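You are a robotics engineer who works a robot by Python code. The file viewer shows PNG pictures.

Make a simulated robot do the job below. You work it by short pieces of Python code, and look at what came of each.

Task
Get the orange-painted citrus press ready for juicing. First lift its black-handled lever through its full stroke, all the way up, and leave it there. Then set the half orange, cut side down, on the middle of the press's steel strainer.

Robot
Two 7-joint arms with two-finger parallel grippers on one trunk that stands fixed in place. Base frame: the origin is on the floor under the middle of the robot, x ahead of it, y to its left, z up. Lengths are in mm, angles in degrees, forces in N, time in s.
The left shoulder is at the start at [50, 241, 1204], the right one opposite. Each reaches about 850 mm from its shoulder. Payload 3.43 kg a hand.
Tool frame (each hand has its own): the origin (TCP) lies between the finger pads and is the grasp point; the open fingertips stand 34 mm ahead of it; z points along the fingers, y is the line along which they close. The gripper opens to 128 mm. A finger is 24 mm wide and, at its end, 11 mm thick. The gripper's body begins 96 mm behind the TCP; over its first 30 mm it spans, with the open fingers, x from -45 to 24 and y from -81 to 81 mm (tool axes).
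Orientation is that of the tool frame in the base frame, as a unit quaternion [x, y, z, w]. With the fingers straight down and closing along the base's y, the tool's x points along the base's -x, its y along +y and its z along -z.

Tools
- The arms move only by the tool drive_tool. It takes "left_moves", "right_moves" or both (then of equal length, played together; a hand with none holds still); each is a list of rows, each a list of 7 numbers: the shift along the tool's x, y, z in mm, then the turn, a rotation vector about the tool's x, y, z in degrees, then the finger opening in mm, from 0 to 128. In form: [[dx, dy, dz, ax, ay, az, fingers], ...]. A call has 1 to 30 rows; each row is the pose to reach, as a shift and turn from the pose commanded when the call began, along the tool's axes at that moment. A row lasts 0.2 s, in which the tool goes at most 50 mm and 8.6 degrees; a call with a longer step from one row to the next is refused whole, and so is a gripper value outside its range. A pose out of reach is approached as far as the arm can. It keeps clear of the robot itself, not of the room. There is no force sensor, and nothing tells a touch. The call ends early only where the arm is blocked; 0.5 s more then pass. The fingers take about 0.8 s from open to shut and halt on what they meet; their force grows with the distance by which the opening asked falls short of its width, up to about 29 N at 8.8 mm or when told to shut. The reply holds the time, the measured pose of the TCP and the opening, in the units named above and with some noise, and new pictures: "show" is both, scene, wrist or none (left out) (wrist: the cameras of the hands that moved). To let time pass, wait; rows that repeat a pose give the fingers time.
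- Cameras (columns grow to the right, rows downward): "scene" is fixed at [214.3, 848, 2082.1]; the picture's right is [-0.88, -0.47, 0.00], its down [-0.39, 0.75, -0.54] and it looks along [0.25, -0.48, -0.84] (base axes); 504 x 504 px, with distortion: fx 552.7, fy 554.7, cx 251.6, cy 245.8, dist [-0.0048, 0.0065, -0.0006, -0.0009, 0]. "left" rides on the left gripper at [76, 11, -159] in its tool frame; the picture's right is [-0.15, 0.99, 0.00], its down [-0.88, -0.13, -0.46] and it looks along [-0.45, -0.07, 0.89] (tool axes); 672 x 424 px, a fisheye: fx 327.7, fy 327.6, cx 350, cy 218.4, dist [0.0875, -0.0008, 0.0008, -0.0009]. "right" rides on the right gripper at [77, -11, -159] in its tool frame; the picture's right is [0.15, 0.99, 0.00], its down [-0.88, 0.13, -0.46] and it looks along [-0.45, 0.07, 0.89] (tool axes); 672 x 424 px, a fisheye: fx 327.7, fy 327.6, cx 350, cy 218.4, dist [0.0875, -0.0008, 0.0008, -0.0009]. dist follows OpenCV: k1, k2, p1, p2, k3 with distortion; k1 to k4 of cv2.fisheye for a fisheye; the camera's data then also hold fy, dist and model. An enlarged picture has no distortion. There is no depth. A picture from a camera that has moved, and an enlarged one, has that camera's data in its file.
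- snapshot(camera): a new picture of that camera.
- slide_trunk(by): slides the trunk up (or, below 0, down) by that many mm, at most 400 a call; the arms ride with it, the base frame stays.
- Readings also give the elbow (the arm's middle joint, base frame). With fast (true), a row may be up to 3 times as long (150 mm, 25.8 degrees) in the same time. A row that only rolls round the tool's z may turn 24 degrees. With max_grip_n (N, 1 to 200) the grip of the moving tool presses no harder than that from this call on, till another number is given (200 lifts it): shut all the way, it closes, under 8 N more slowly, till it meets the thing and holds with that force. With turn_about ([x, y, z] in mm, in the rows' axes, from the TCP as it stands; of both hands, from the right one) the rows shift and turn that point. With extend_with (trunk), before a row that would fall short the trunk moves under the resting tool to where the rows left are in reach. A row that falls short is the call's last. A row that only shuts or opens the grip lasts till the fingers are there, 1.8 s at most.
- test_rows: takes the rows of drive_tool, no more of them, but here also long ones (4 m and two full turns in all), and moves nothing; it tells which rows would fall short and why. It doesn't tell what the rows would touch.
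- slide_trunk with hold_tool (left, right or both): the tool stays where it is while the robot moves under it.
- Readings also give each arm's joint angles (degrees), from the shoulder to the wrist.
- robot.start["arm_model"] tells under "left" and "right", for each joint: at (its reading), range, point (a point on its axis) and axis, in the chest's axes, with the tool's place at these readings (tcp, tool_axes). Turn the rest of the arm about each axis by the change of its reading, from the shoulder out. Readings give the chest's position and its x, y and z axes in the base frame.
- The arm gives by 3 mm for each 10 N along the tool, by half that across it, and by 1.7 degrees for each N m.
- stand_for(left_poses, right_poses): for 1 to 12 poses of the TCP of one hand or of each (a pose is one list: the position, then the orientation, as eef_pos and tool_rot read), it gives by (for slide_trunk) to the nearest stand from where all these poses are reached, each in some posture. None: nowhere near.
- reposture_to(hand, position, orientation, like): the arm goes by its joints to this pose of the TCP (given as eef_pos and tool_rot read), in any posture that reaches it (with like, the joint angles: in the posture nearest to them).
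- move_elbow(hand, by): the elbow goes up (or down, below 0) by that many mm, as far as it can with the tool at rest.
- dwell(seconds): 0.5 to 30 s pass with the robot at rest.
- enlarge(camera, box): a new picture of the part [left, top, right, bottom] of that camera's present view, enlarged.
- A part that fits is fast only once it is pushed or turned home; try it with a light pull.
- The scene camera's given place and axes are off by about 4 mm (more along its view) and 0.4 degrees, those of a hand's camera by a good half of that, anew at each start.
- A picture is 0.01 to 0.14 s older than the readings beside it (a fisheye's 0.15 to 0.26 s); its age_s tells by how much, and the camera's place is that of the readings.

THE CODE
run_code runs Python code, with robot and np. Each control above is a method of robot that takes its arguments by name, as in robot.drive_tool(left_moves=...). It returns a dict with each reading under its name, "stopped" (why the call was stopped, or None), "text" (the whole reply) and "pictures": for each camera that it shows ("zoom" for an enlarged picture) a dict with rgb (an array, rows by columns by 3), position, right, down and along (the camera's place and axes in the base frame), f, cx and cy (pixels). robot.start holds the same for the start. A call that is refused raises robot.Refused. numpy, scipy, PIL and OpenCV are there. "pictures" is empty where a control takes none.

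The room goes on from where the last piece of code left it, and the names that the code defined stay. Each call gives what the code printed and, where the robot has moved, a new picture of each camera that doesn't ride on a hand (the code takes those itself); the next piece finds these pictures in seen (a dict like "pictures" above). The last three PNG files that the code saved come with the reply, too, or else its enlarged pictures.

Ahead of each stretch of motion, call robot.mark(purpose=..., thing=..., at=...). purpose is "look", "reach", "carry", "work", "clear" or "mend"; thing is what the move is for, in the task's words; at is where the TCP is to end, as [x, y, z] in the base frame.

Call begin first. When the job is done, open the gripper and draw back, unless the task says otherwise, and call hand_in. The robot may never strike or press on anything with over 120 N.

Request:
begin()

```text
The code runs in /workdir/runs/start0.
time_s: 0.0
left_eef_pos: [405.8, 242.4, 1275.7]
left_tool_rot: [0.0, 1.0, 0.001, 0.001]
left_grip_width: 127.9
left_joint angles: [135.6, 42.4, -96.9, 86.9, -56.1, 114.9, -129.9]
left_elbow: [222.1, 433.8, 1374.2]
right_eef_pos: [514.7, -241.9, 1064.0]
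right_tool_rot: [0.001, 1.0, 0.0, 0.0]
right_grip_width: 128.3
right_joint angles: [94.9, 41.5, -79.9, 85.5, -87.3, 103.5, -135.3]
right_elbow: [294.6, -435.0, 1227.0]
trunk travel left (down, up): [-375.0, 26.0]
chest position: [-0.7, 0.9, 1203.9]
chest axes: [[1.0, 0.0, 0.0], [0.0, 1.0, 0.0], [0.0, 0.0, 1.0]]
at 0 s; pictures: scene
```

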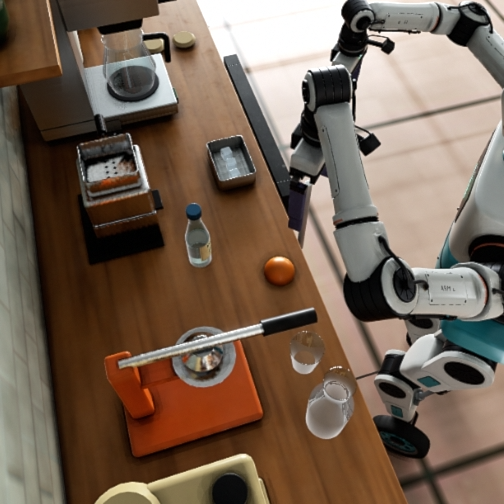

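```python
import json
from PIL import Image
print({k:(v if k!='pictures' else None) for k,v in robot.start.items()})
def save(p,name,scale=1):
    im=Image.fromarray(p['rgb'])
    if scale!=1: im=im.resize((im.width*scale,im.height*scale),Image.LANCZOS)
    im.save(name)
z=robot.enlarge(camera='scene',box=[90,270,350,480])
print({k:v for k,v in z['pictures']['zoom'].items() if k!='rgb'}, z['pictures']['zoom']['rgb'].shape)
save(z['pictures']['zoom'],'z.png')
L0=robot.snapshot(camera='left')['pictures']['left']; save(L0,'l.png',2)
R0=robot.snapshot(camera='right')['pictures']['right']; save(R0,'r.png',2)
print({k:v for k,v in L0.items() if k!='rgb'})
```

```text
{'stopped': None, 'text': 'time_s: 0.0\nleft_eef_pos: [405.8, 242.4, 1275.7]\nleft_tool_rot: [0.0, 1.0, 0.001, 0.001]\nleft_grip_width: 127.9\nleft_joint angles: [135.6, 42.4, -96.9, 86.9, -56.1, 114.9, -129.9]\nleft_elbow: [222.1, 433.8, 1374.2]\nright_eef_pos: [514.7, -241.9, 1064.0]\nright_tool_rot: [0.001, 1.0, 0.0, 0.0]\nright_grip_width: 128.3\nright_joint angles: [94.9, 41.5, -79.9, 85.5, -87.3, 103.5, -135.3]\nright_elbow: [294.6, -435.0, 1227.0]\ntrunk travel left (down, up): [-375.0, 26.0]\nchest position: [-0.7, 0.9, 1203.9]\nchest axes: [[1.0, 0.0, 0.0], [0.0, 1.0, 0.0], [0.0, 0.0, 1.0]]', 'time_s': 0.0, 'left_eef_pos': [405.8, 242.4, 1275.7], 'left_tool_rot': [0.0, 1.0, 0.001, 0.001], 'left_grip_width': 127.9, 'left_joint angles': [135.6, 42.4, -96.9, 86.9, -56.1, 114.9, -129.9], 'left_elbow': [222.1, 433.8, 1374.2], 'right_eef_pos': [514.7, -241.9, 1064.0], 'right_tool_rot': [0.001, 1.0, 0.0, 0.0], 'right_grip_width': 128.3, 'right_joint angles': [94.9, 41.5, -79.9, 85.5, -87.3, 103.5, -135.3], 'right_elbow': [294.6, -435.0, 1227.0], 'trunk travel left (down, up)': [-375.0, 26.0], 'chest position':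 [-0.7, 0.9, 1203.9], 'chest axes': [[1.0, 0.0, 0.0], [0.0, 1.0, 0.0], [0.0, 0.0, 1.0]], 'pictures': None, 'arm_model': {'left': {'at': [135.58, 42.4, -96.94, 86.87, -56.14, 114.92, -129.94], 'range': [[-66.0, 170.0], [-23.0, 147.0], [-147.0, 147.0], [2.0, 144.0], [-164.0, 164.0], [-115.0, 115.0], [-172.0, 172.0]], 'point': [[50.0, 176.7, 0.0], [50.0, 241.1, 0.0], [98.1, 303.9, 49.0], [221.3, 435.5, 171.4], [287.0, 383.0, 221.9], [405.7, 241.2, 307.9], [405.7, 241.2, 252.9]], 'axis': [[0.0, -1.0, 0.0], [-0.7142, 0.0, 0.7], [-0.5169, -0.6743, -0.5274], [0.6519, 0.0893, -0.7531], [-0.5822, 0.6952, -0.4215], [0.7667, 0.642, 0.0], [-0.0001, 0.0002, 1.0]], 'slides': [False, False, False, False, False, False, False], 'tcp': [405.8, 241.2, 71.9], 'tool_axes': [[-1.0, -0.0001, -0.0001], [-0.0001, 1.0, -0.0002], [0.0001, -0.0002, -1.0]]}, 'right': {'at': [94.91, 41.5, -79.91, 85.47, -87.31, 103.54, -135.34], 'range': [[-66.0, 170.0], [-23.0, 147.0], [-147.0, 147.0], [2.0, 144.0], [-164.0, 164.0], [-115.0, 115.0], [-172.0, 172.0]], 'point': [[50.0, -176.8, 0.0], [50.0, -241.2, 0.0], [119.4, -302.8, 6.0], [294.0, -431.8, 24.5], [374.3, -380.7, 47.9], [515.5, -241.4, 95.8], [515.5, -241.4, 40.8]], 'axis': [[0.0, -1.0, 0.0], [0.0855, 0.0, -0.9963], [0.7462, -0.6627, 0.064], [-0.1999, -0.1312, 0.971], [0.692, 0.6827, 0.2347], [-0.7023, 0.7119, -0.0001], [0.0005, 0.0003, -1.0]], 'slides': [False, False, False, False, False, False, False], 'tcp': [515.6, -241.3, -140.2], 'tool_axes': [[-1.0, 0.0009, -0.0005], [0.0009, 1.0, 0.0003], [0.0005, 0.0003, -1.0]]}}}
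{'position': array([ 214.3,  848. , 2082.1]), 'right': array([-0.8843, -0.467 ,  0.    ]), 'down': array([-0.3937,  0.7456, -0.5377]), 'along': array([ 0.2511, -0.4754, -0.8432]), 'f': 1070.0, 'cx': 312.8, 'cy': 2.2, 'age_s': 0.078} (504, 504, 3)
{'position': array([ 329.2,  253. , 1434.6]), 'right': array([1.450e-01, 9.894e-01, 6.000e-04]), 'down': array([ 0.88  , -0.1292,  0.4572]), 'along': array([ 0.4524, -0.0657, -0.8894]), 'f': 327.7, 'cx': 350.0, 'cy': 218.4, 'fy': 327.6, 'dist': array([ 0.0875, -0.0008,  0.0008, -0.0009]), 'model': 'fisheye', 'age_s': 0.182}
at 0 s; pictures: z.png, l.png, r.png
```

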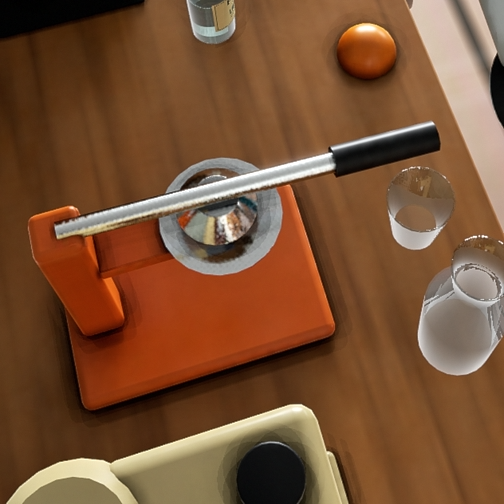

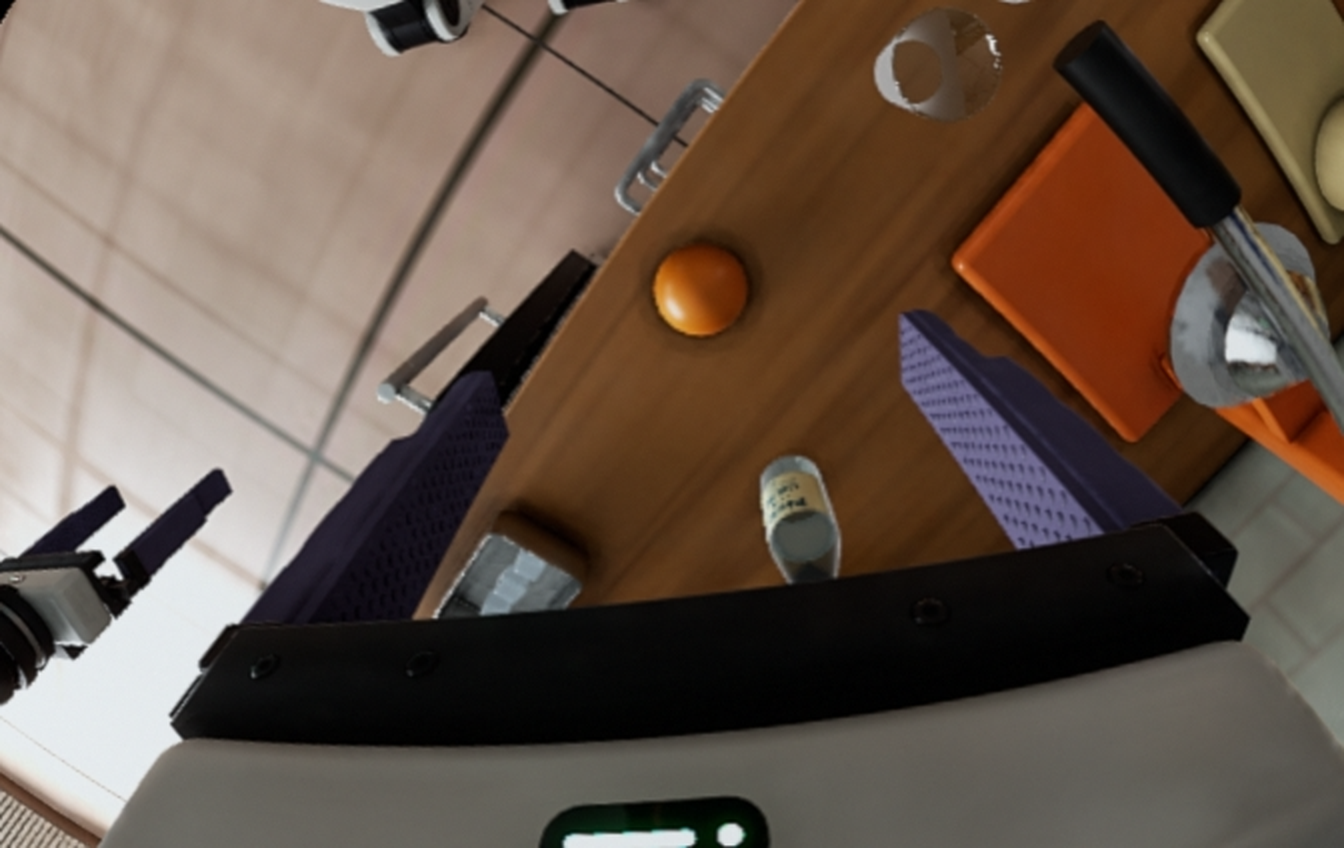

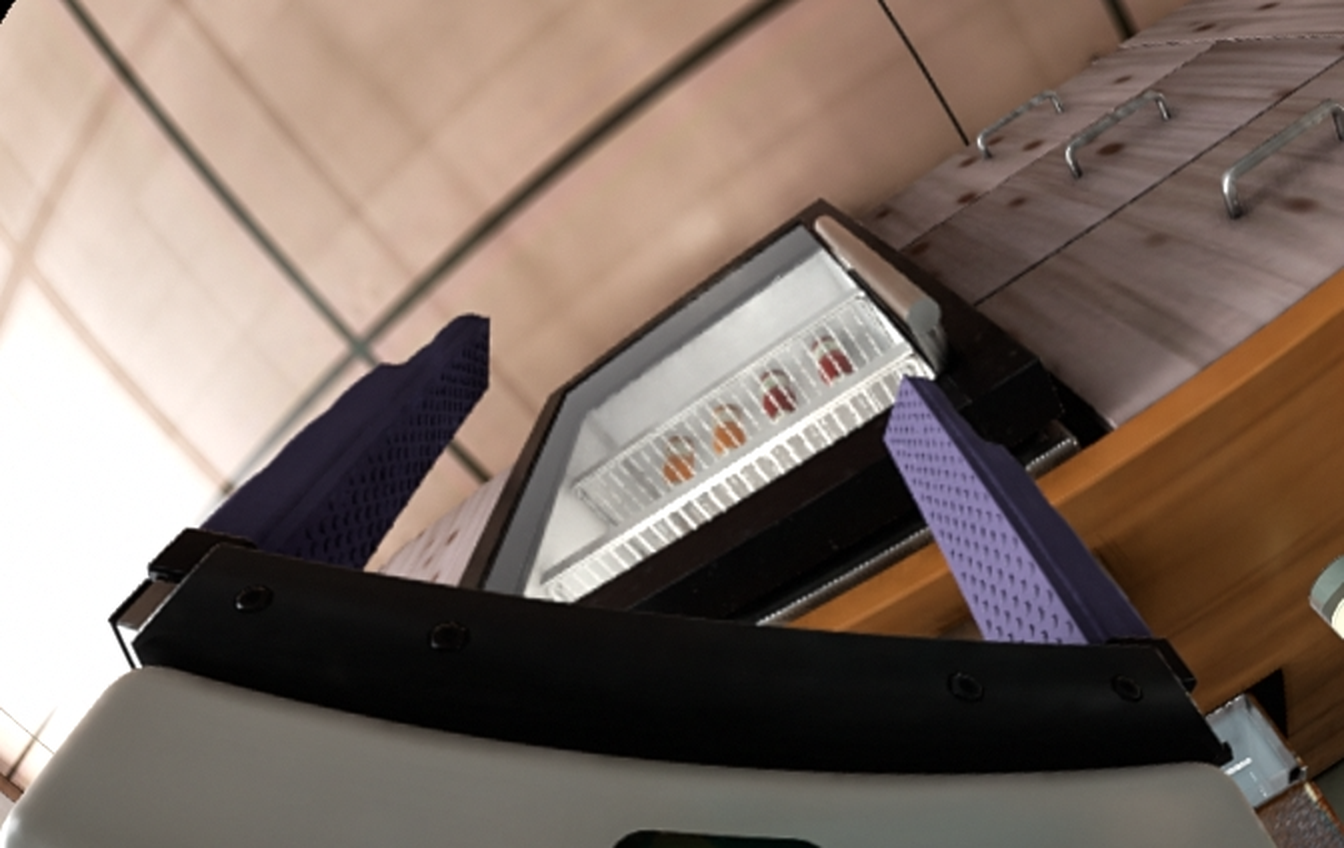

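```python
import cv2
from scipy.spatial.transform import Rotation as Rot
S0=robot.snapshot(camera='scene')['pictures']['scene']
def ray(p,u,v):
    if p.get('model')=='fisheye':
        K=np.array([[p['f'],0,p['cx']],[0,p['fy'],p['cy']],[0,0,1.]])
        x,y=cv2.fisheye.undistortPoints(np.array([[[u,v]]],float),K,np.array(p['dist'],float))[0,0]
    elif 'dist' in p:
        K=np.array([[p['f'],0,p['cx']],[0,p['fy'],p['cy']],[0,0,1.]])
        x,y=cv2.undistortPoints(np.array([[[u,v]]],float),K,np.array(p['dist'],float))[0,0]
    else:
        x,y=(u-p['cx'])/p['f'],(v-p['cy'])/p['f']
    d=x*p['right']+y*p['down']+p['along']
    return np.array(p['position'],float),d/np.linalg.norm(d)
def proj(p,P):
    P=np.atleast_2d(P)-p['position']
    c=np.stack([P@p['right'],P@p['down'],P@p['along']],1)
    if p.get('model')=='fisheye':
        r=np.hypot(c[:,0],c[:,1]); th=np.arctan2(r,c[:,2]);k=p['dist']
        td=th*(1+k[0]*th**2+k[1]*th**4+k[2]*th**6+k[3]*th**8)
        return np.stack([p['cx']+p['f']*td*c[:,0]/r,p['cy']+p['fy']*td*c[:,1]/r],1)
    if 'dist' in p:
        K=np.array([[p['f'],0,p['cx']],[0,p['fy'],p['cy']],[0,0,1.]])
        return cv2.projectPoints(c,np.zeros(3),np.zeros(3),K,np.array(p['dist'],float))[0][:,0]
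    return np.stack([p['cx']+p['f']*c[:,0]/c[:,2],p['cy']+p['f']*c[:,1]/c[:,2]],1)
def tri(*rs):
    A=np.zeros((3,3));b=np.zeros(3)
    for o,d in rs:
        M=np.eye(3)-np.outer(d,d);A+=M;b+=M@o
    P=np.linalg.solve(A,b)
    return P.round(1),[round(float(np.linalg.norm(np.cross(P-o,d))),1) for o,d in rs]
def onz(r,z):
    o,d=r; return (o+d*(z-o[2])/d[2]).round(1)
def zoom(cam,box,name=None,scale=2):
    p=robot.enlarge(camera=cam,box=box)['pictures']['zoom']
    if name: save(p,name,scale)
    return p
ZA=zoom('scene',[95,305,245,455],'a.png')
ZB=zoom('scene',[225,245,345,365],'b.png')
ZC=zoom('left',[460,0,672,240],'c.png')
print(ZC['rgb'].shape)
```

```text
(672, 672, 3)
at 0 s; pictures: a.png, b.png, c.png
```

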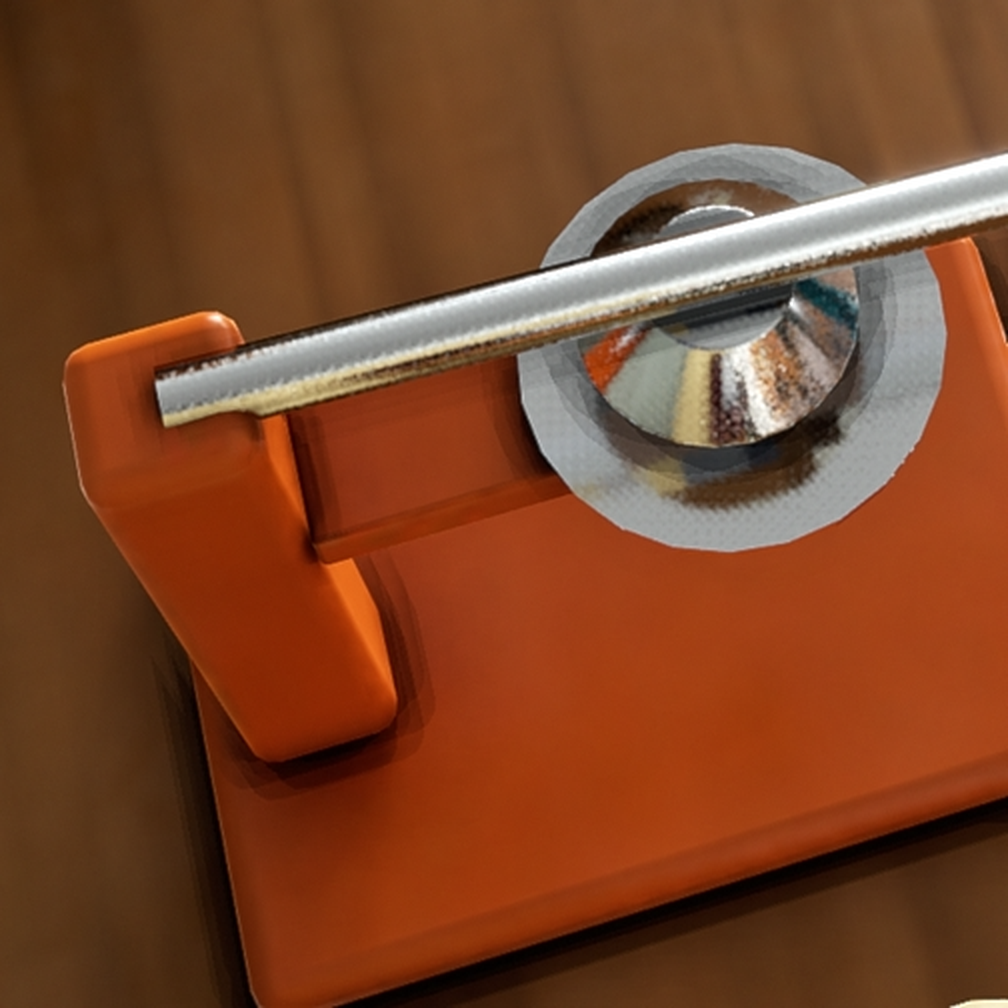

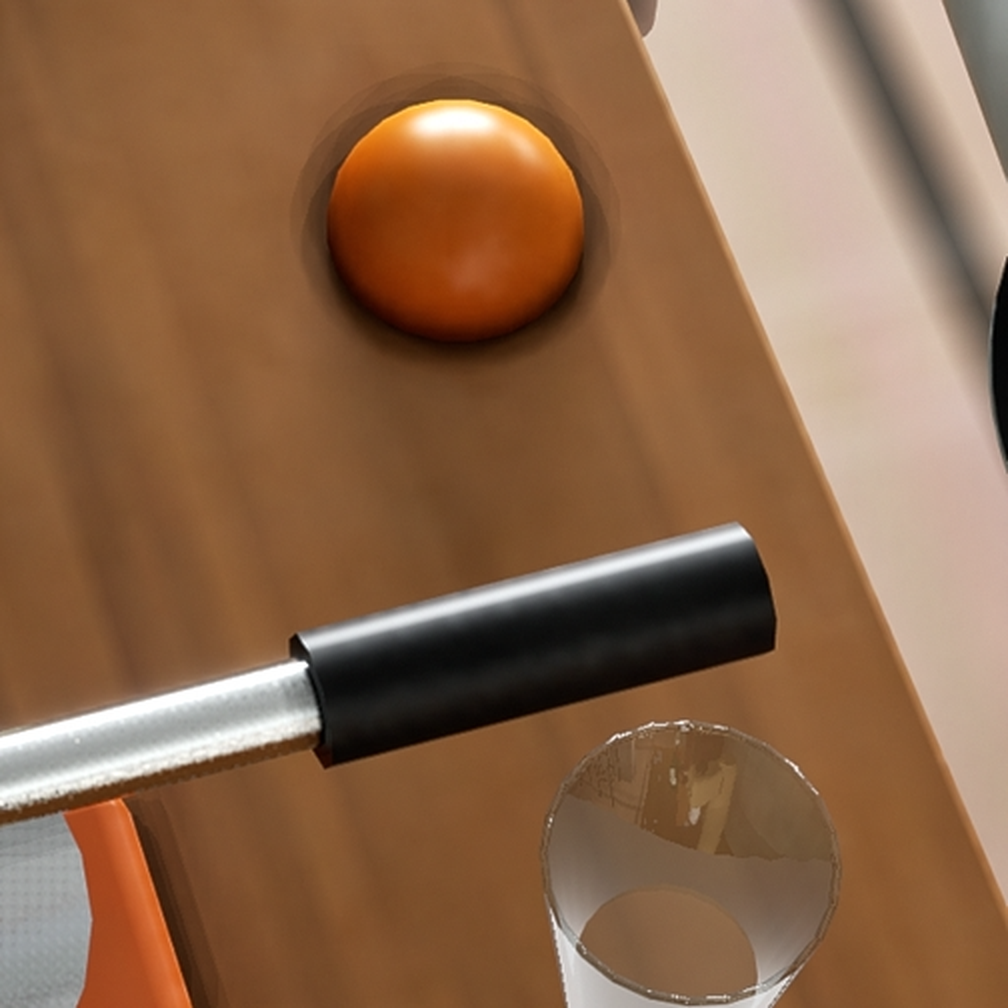

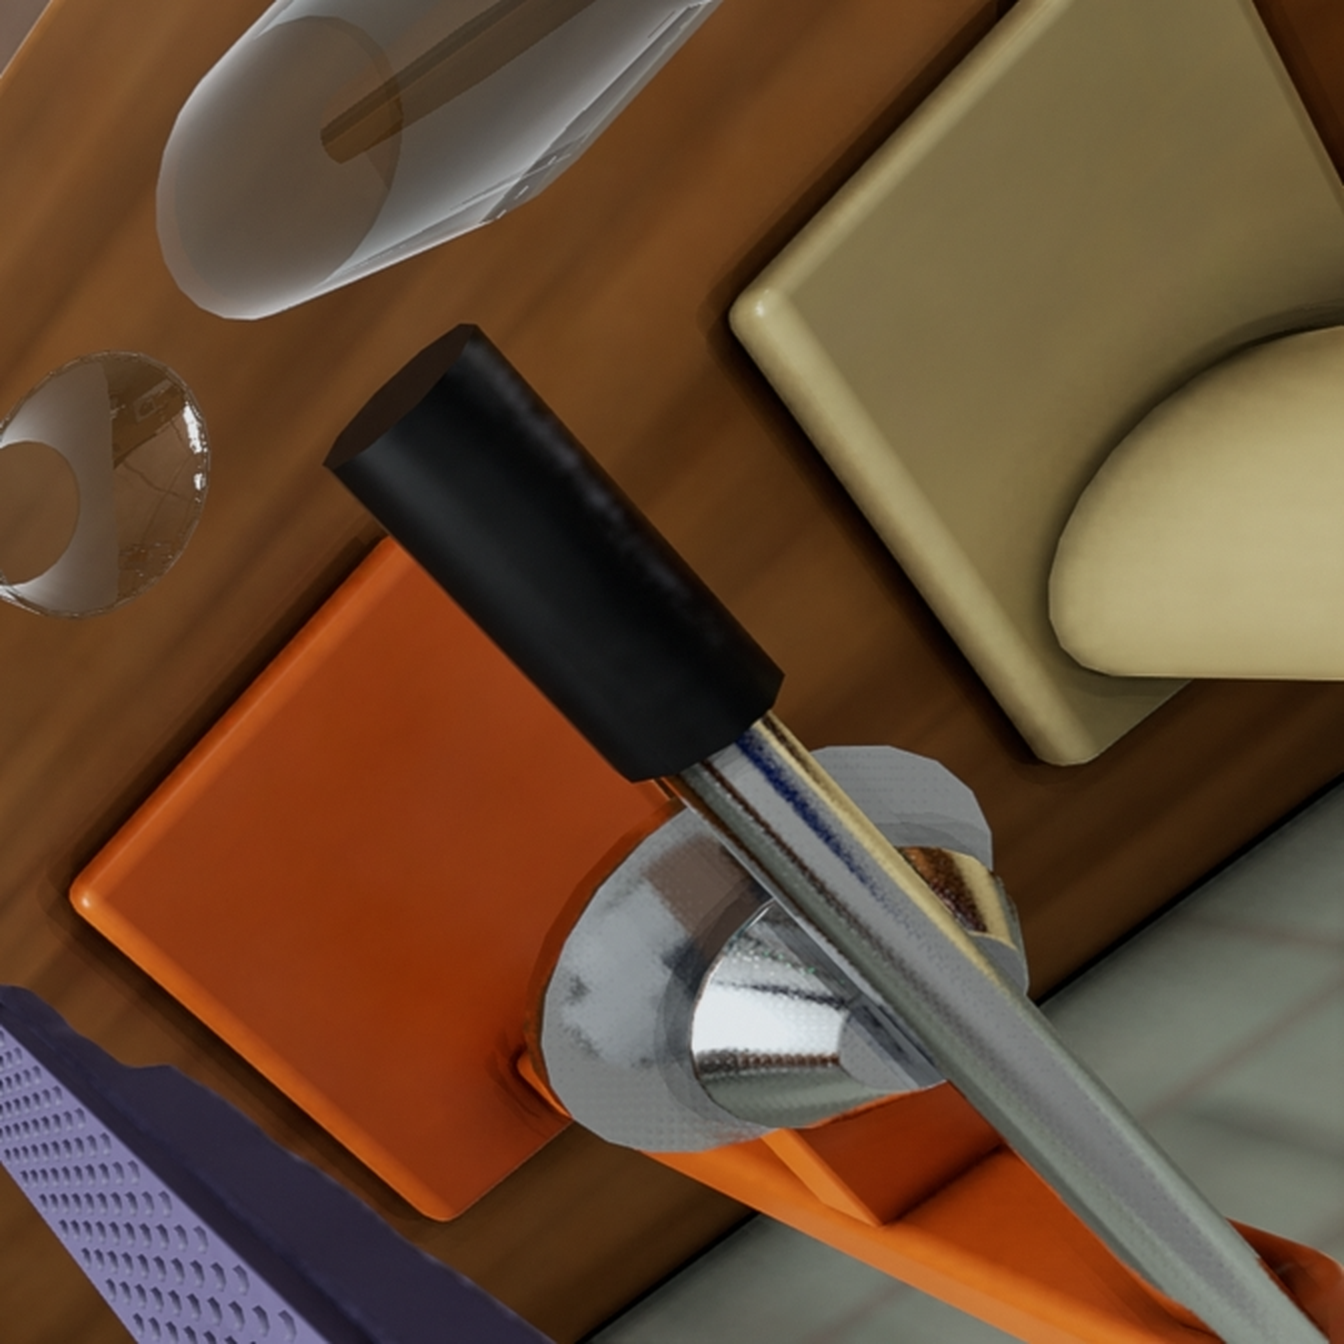

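```python
def r2(p,u,v,s=2): return ray(p,(u+.5)/s-.5,(v+.5)/s-.5)
print('handle end',tri(r2(ZB,757,587),r2(ZC,400,396)))
print('handle start',tri(r2(ZB,311,704),r2(ZC,708,729)))
print('base corner near right',tri(r2(ZB,122,803),r2(ZC,80,900)))
print('orange',tri(r2(ZB,455,221),r2(L0,701,290)))
print('strainer', tri(r2(ZA,732,347),r2(ZC,770,950)))
print('glass', tri(r2(ZB,692,862),r2(ZC,100,483)))
ZD=zoom('left',[560,140,672,280],'d.png')
ZE=zoom('left',[310,105,390,185],'e.png')
ZF=zoom('scene',[0,0,252,252],'f.png')
```

```text
handle end (array([ 312.8,  410.4, 1169.5]), [2.1, 2.1])
handle start (array([ 383.7,  482.5, 1174.8]), [2.8, 2.8])
base corner near right (array([460.1, 437.6, 944.5]), [1.1, 1.1])
orange (array([460. , 234.8, 935.2]), [3.9, 3.9])
strainer (array([ 458.9,  560.9, 1124.8]), [5.6, 5.6])
glass (array([ 312.5,  411.6, 1016.5]), [3.0, 3.0])
at 0 s; pictures: d.png, e.png, f.png
```

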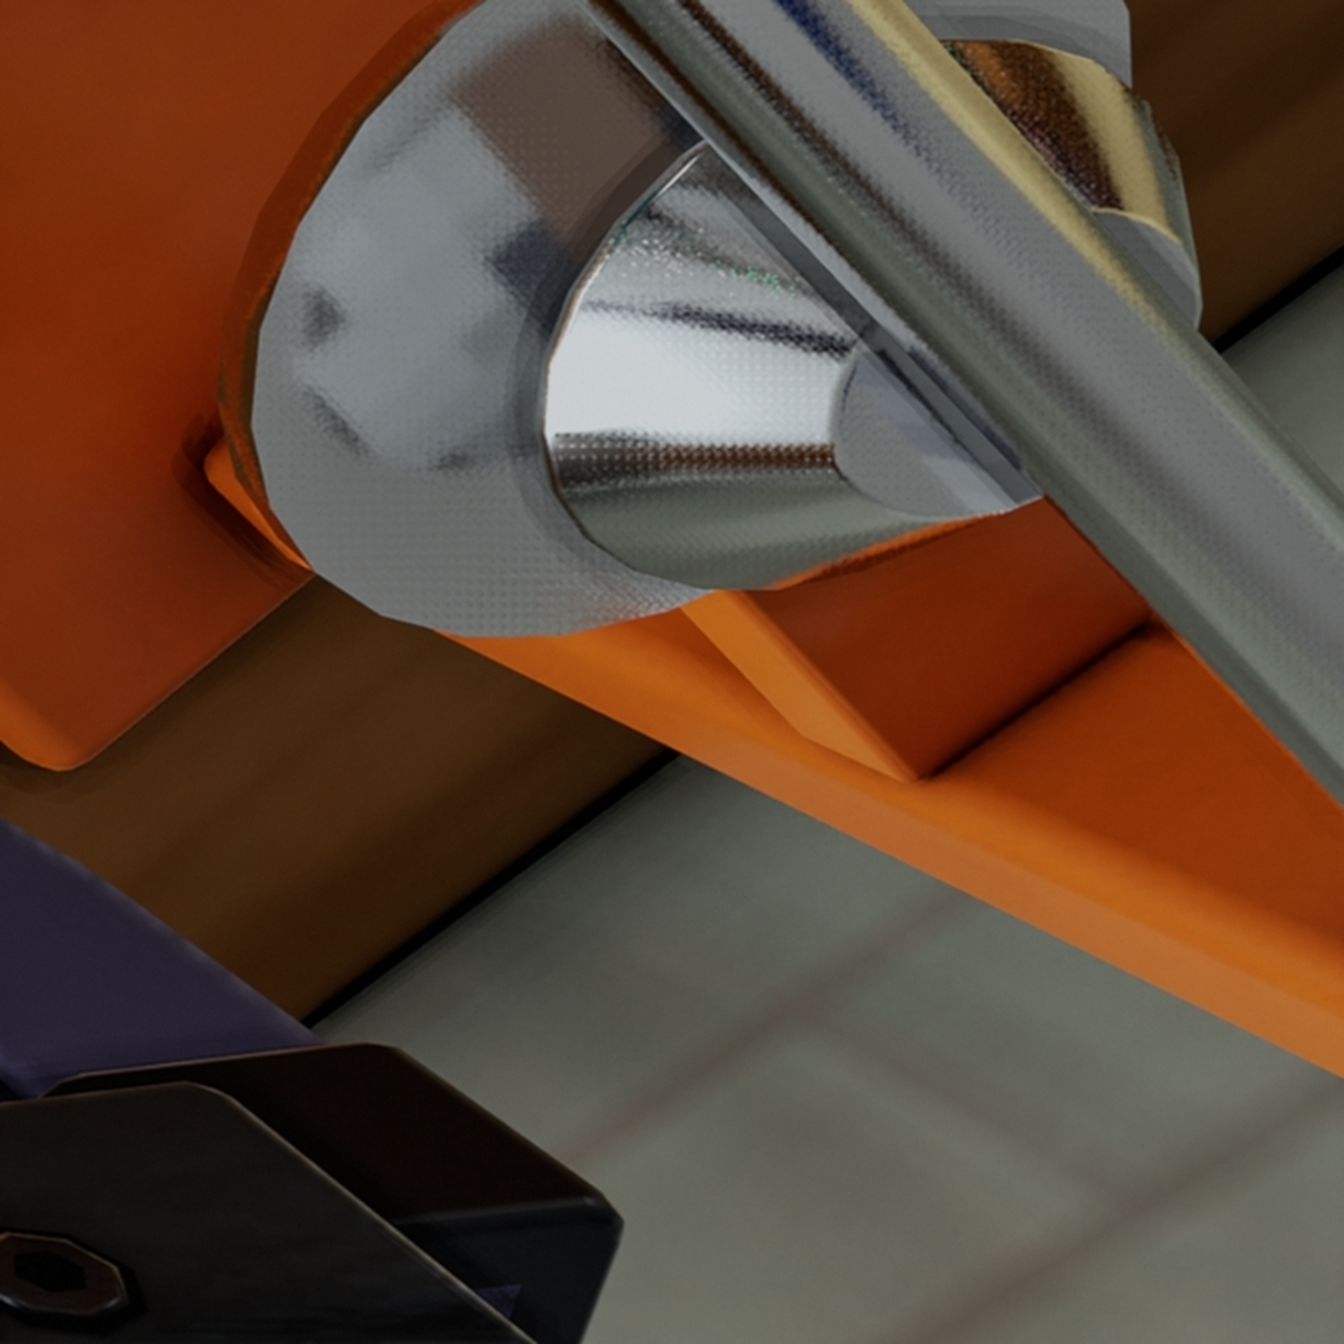

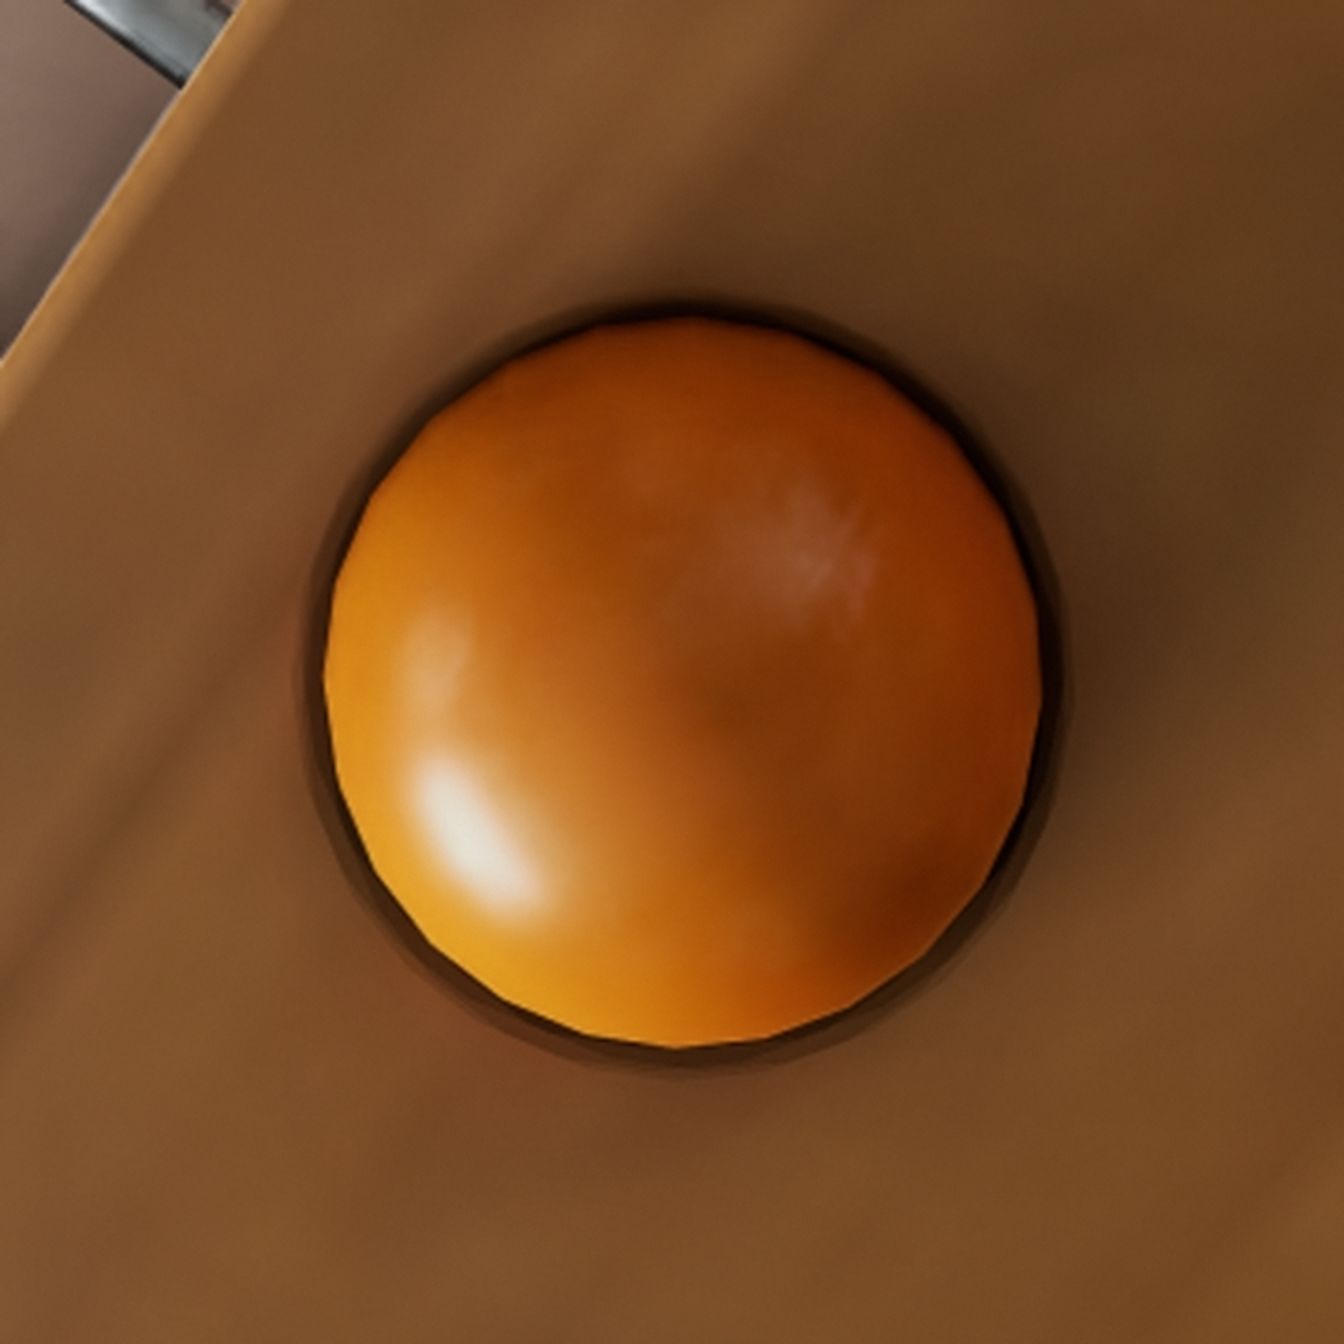

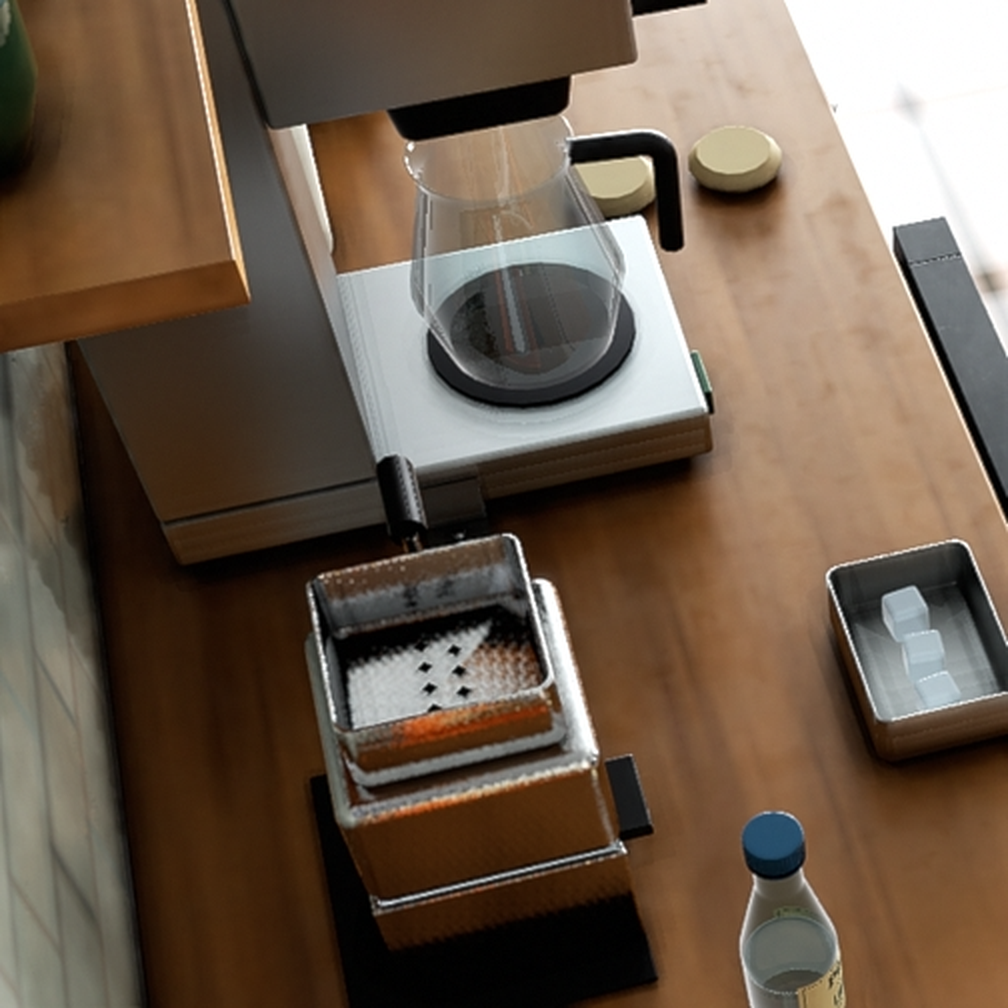

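```python
for box in ([600,110,672,350],[620,60,672,424]):
    try:
        ZG=zoom('left',box,'g%d.png'%box[0])
        print({k:v for k,v in ZG.items() if k!='rgb'})
        if box[0]==600: ZG1=ZG
    except Exception as e: print(e)
ZH=zoom('scene',[95,340,179,424],'h.png')
```

```text
{'position': array([ 329.2,  253. , 1434.6]), 'right': array([1.450e-01, 9.894e-01, 6.000e-04]), 'down': array([ 0.88  , -0.1292,  0.4572]), 'along': array([ 0.4524, -0.0657, -0.8894]), 'f': 658.8, 'cx': -413.0, 'cy': 300.1, 'age_s': 0.182}
{'position': array([ 329.2,  253. , 1434.6]), 'right': array([1.450e-01, 9.894e-01, 6.000e-04]), 'down': array([ 0.88  , -0.1292,  0.4572]), 'along': array([ 0.4524, -0.0657, -0.8894]), 'f': 403.9, 'cx': -170.5, 'cy': 281.7, 'age_s': 0.182}
at 0 s; pictures: g600.png, g620.png, h.png
```

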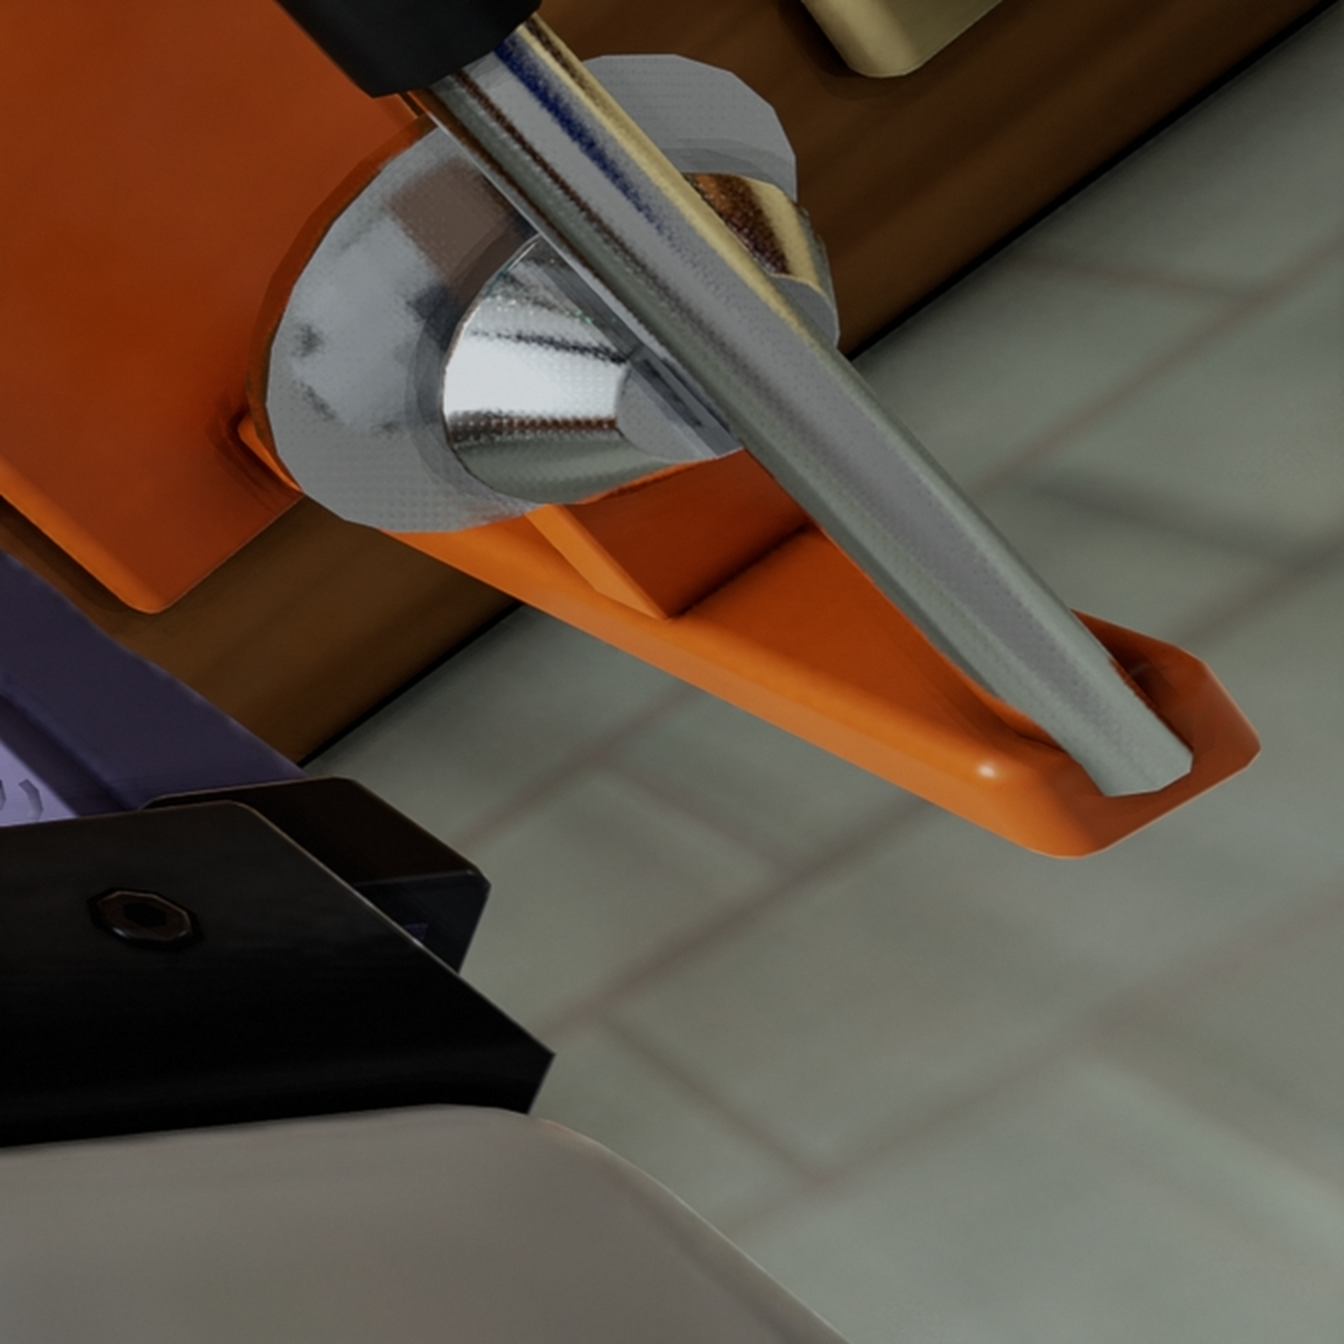

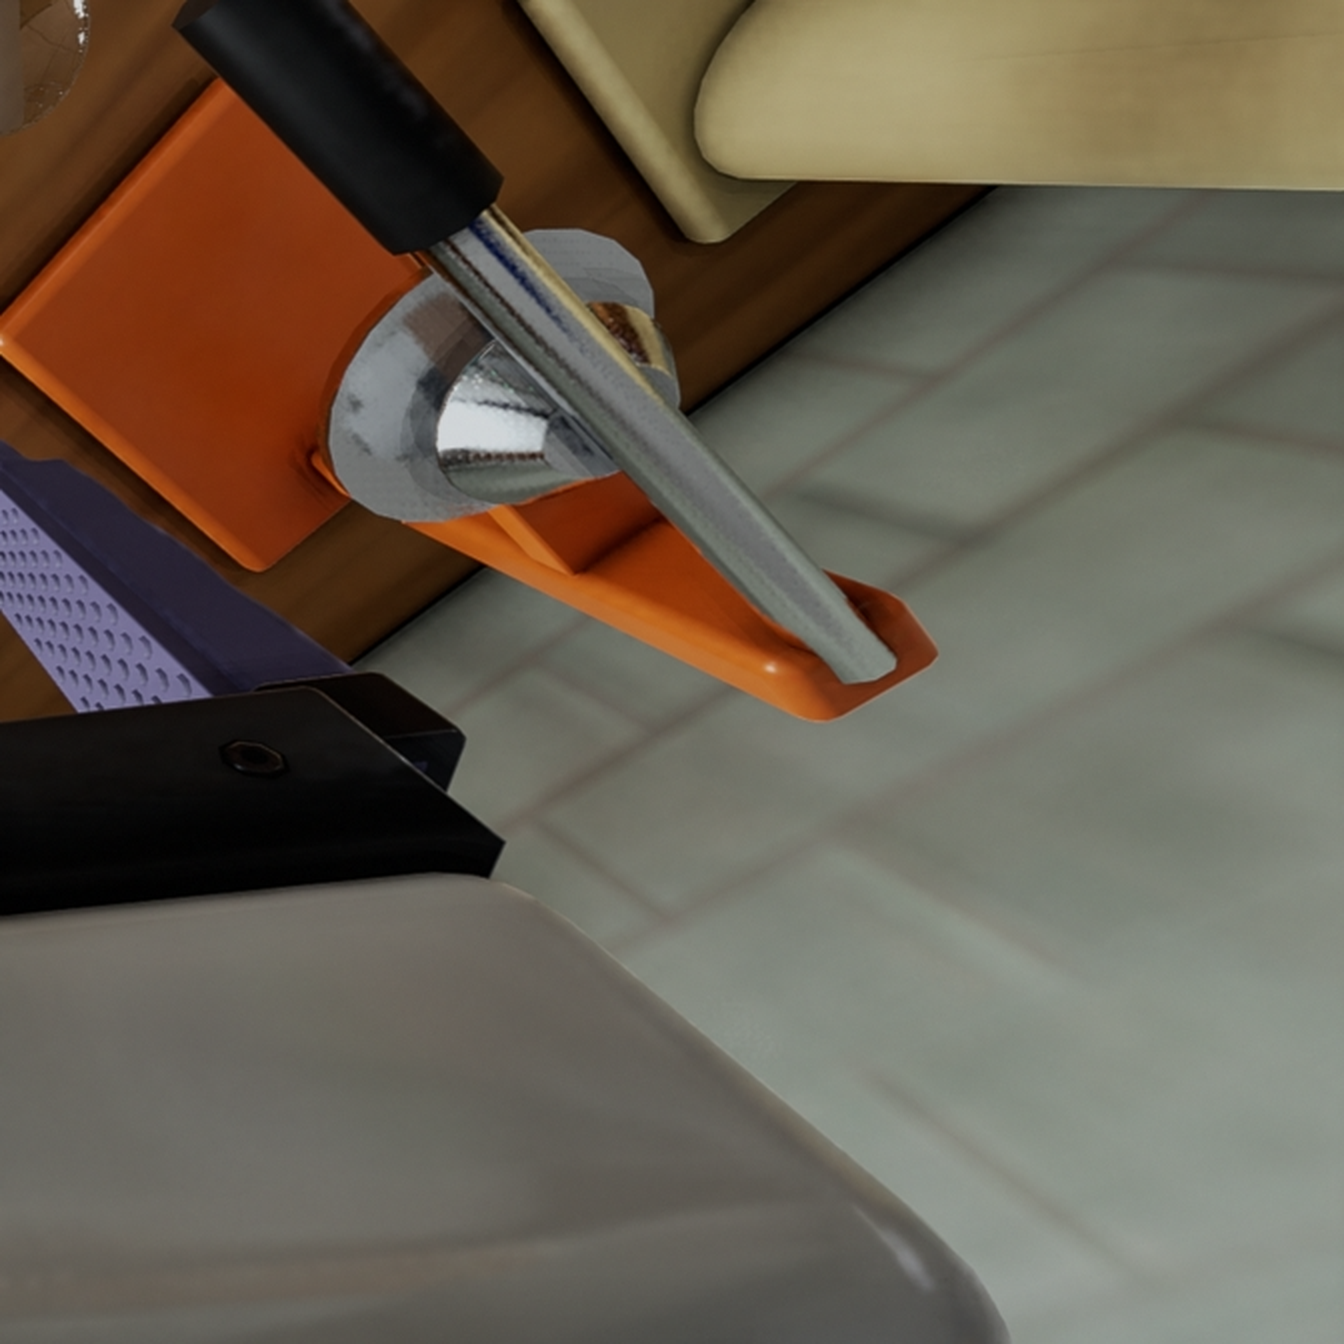

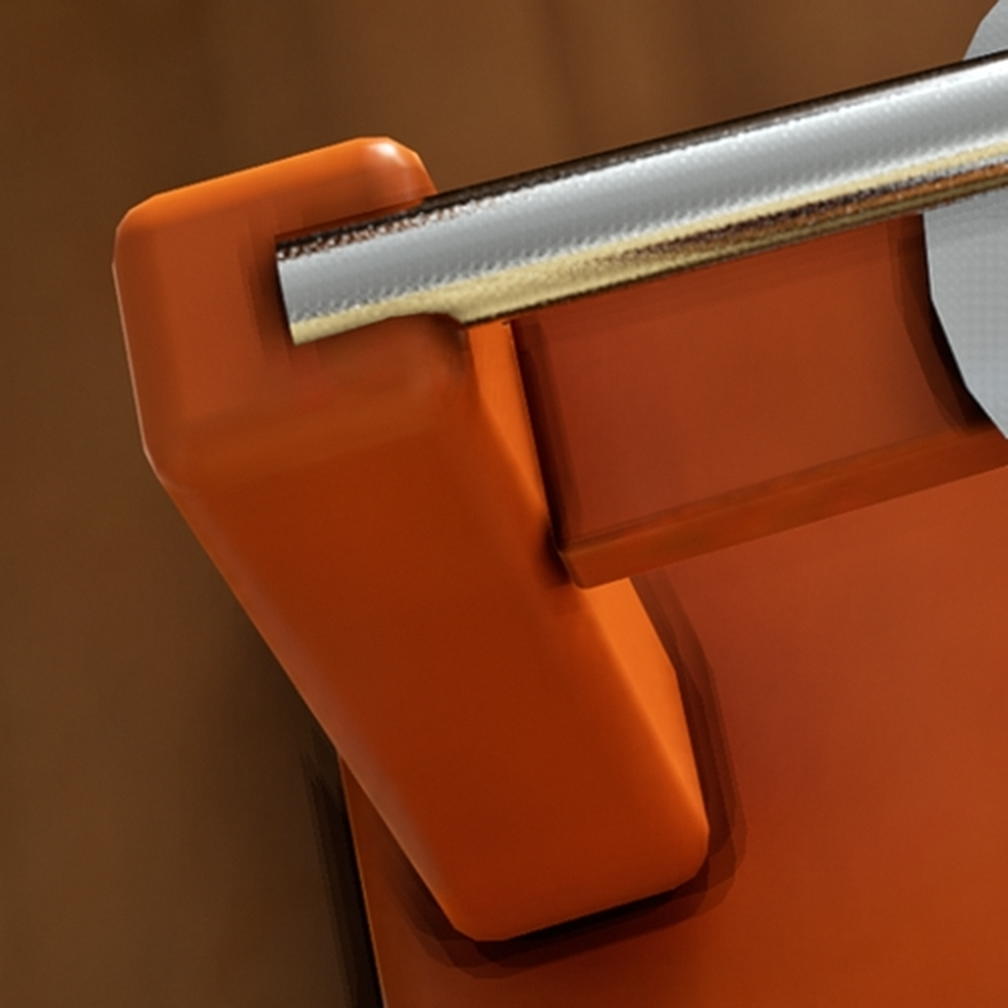

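```python
print('hinge',tri(r2(ZH,285,297),r2(ZG1,1150,775)))
print('col corner',tri(r2(ZH,388,150),r2(ZG1,987,770)))
from scipy.optimize import least_squares
sA=[(520,372),(536,425),(570,492),(622,531),(680,548),(738,552),(800,538),(853,512),(902,470),(932,415),(946,335),(938,282),(850,176),(800,152),(740,143),(685,149),(625,175),(575,215),(541,266)]
sG=[(437,128),(385,166),(335,220),(297,280),(273,342),(266,402),(275,452),(303,493),(350,521),(410,532),(475,528),(590,60),(610,55),(672,54),(728,70),(772,104),(795,155)]
def circ_res(x,obs):
    out=[]
    for p,pts in obs:
        for u,v in pts:
            o,d=r2(p,u,v);P=o+d*(x[2]-o[2])/d[2]
            out.append(np.hypot(*(P[:2]-x[:2]))-x[3])
    return out
r=least_squares(circ_res,[460,560,1120,55],args=([(ZA,sA),(ZG1,sG)],));print('strainer',r.x.round(1),np.round(r.fun,1))
for z in (1100,1110,1120,1130):
    for nm,o in (('scene',[(ZA,sA)]),('left',[(ZG1,sG)])):
        r=least_squares(lambda x:circ_res(np.array([x[0],x[1],z,x[2]]),o),[460,560,55]);print(z,nm,r.x.round(1),np.std(r.fun).round(2))
oE=[(695,317),(800,333),(880,375),(955,440),(1008,520),(1036,605),(1042,700),(1022,805),(985,885),(925,955),(850,1005),(765,1038),(678,1048),(585,1034),(500,997),(430,942),(373,865),(337,770),(324,680),(335,585),(371,497),(432,420),(510,360),(598,326)]
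oB=[(328,228),(333,262),(352,296),(385,324),(425,339),(470,342),(515,330),(552,305),(575,270),(584,228)]
for z in (915,920,925,930,935):
    for nm,o in (('scene',[(ZB,oB)]),('left',[(ZE,oE)])):
        r=least_squares(lambda x:circ_res(np.array([x[0],x[1],z,x[2]]),o),[460,235,35]);print(z,nm,r.x.round(1),np.std(r.fun).round(2))
```

```text
hinge (array([ 561.9,  661. , 1194.3]), [3.6, 3.6])
col corner (array([ 562.9,  635.2, 1187.7]), [4.9, 4.9])
strainer [ 461.2  558.8 1125.6   58.3] [ 2.5  0.8  1.7  0.7 -1.1 -1.9 -3.1 -3.4 -3.1 -3.9 -3.7 -2.9 -1.1  0.8
  2.2  3.4  3.7  3.9  3.4  2.7  3.1  2.4  1.2  0.  -1.2 -2.  -3.2 -4.5
 -5.4 -5.2  3.   3.2  2.9  2.3  1.5  0.2]
1100 scene [471.7 551.   59.8] 0.57
1100 left [467.5 583.   61.9] 0.23
1110 scene [469.1 554.   59.2] 0.56
1110 left [463.4 573.1  60.1] 0.22
1120 scene [466.5 557.1  58.6] 0.56
1120 left [459.2 563.3  58.2] 0.21
1130 scene [463.8 560.1  57.9] 0.55
1130 left [455.1 553.4  56.4] 0.21
915 scene [467.2 225.9  37. ] 0.24
915 left [462.2 235.1  38. ] 0.35
920 scene [466.1 228.6  36.8] 0.24
920 left [460.9 235.3  37.7] 0.35
925 scene [465.  231.2  36.7] 0.24
925 left [459.6 235.4  37.3] 0.34
930 scene [463.9 233.9  36.5] 0.24
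930 left [458.3 235.6  36.9] 0.34
935 scene [462.8 236.6  36.4] 0.24
935 left [457.1 235.8  36.6] 0.34
at 0 s; pictures: none, as the robot has not moved
```

```python
def qR(q): return Rot.from_quat(q).as_matrix()
for h in ('left','right'):
    p=np.array(robot.start[h+'_eef_pos']);R=qR(robot.start[h+'_tool_rot'])
    print(h,proj(S0,[p+R@[0,s*69,34] for s in (-1,1)]).round(1))
ZI=zoom('scene',[260,140,360,240],'i.png')
ZJ=zoom('left',[0,200,140,340],'j.png')
ZK=zoom('scene',[0,252,252,504],'k.png')
```

```text
left [[326.3 180.7]
 [295.9 232.8]]
right [[352.2  93.2]
 [332.1 125.6]]
at 0 s; pictures: i.png, j.png, k.png
```

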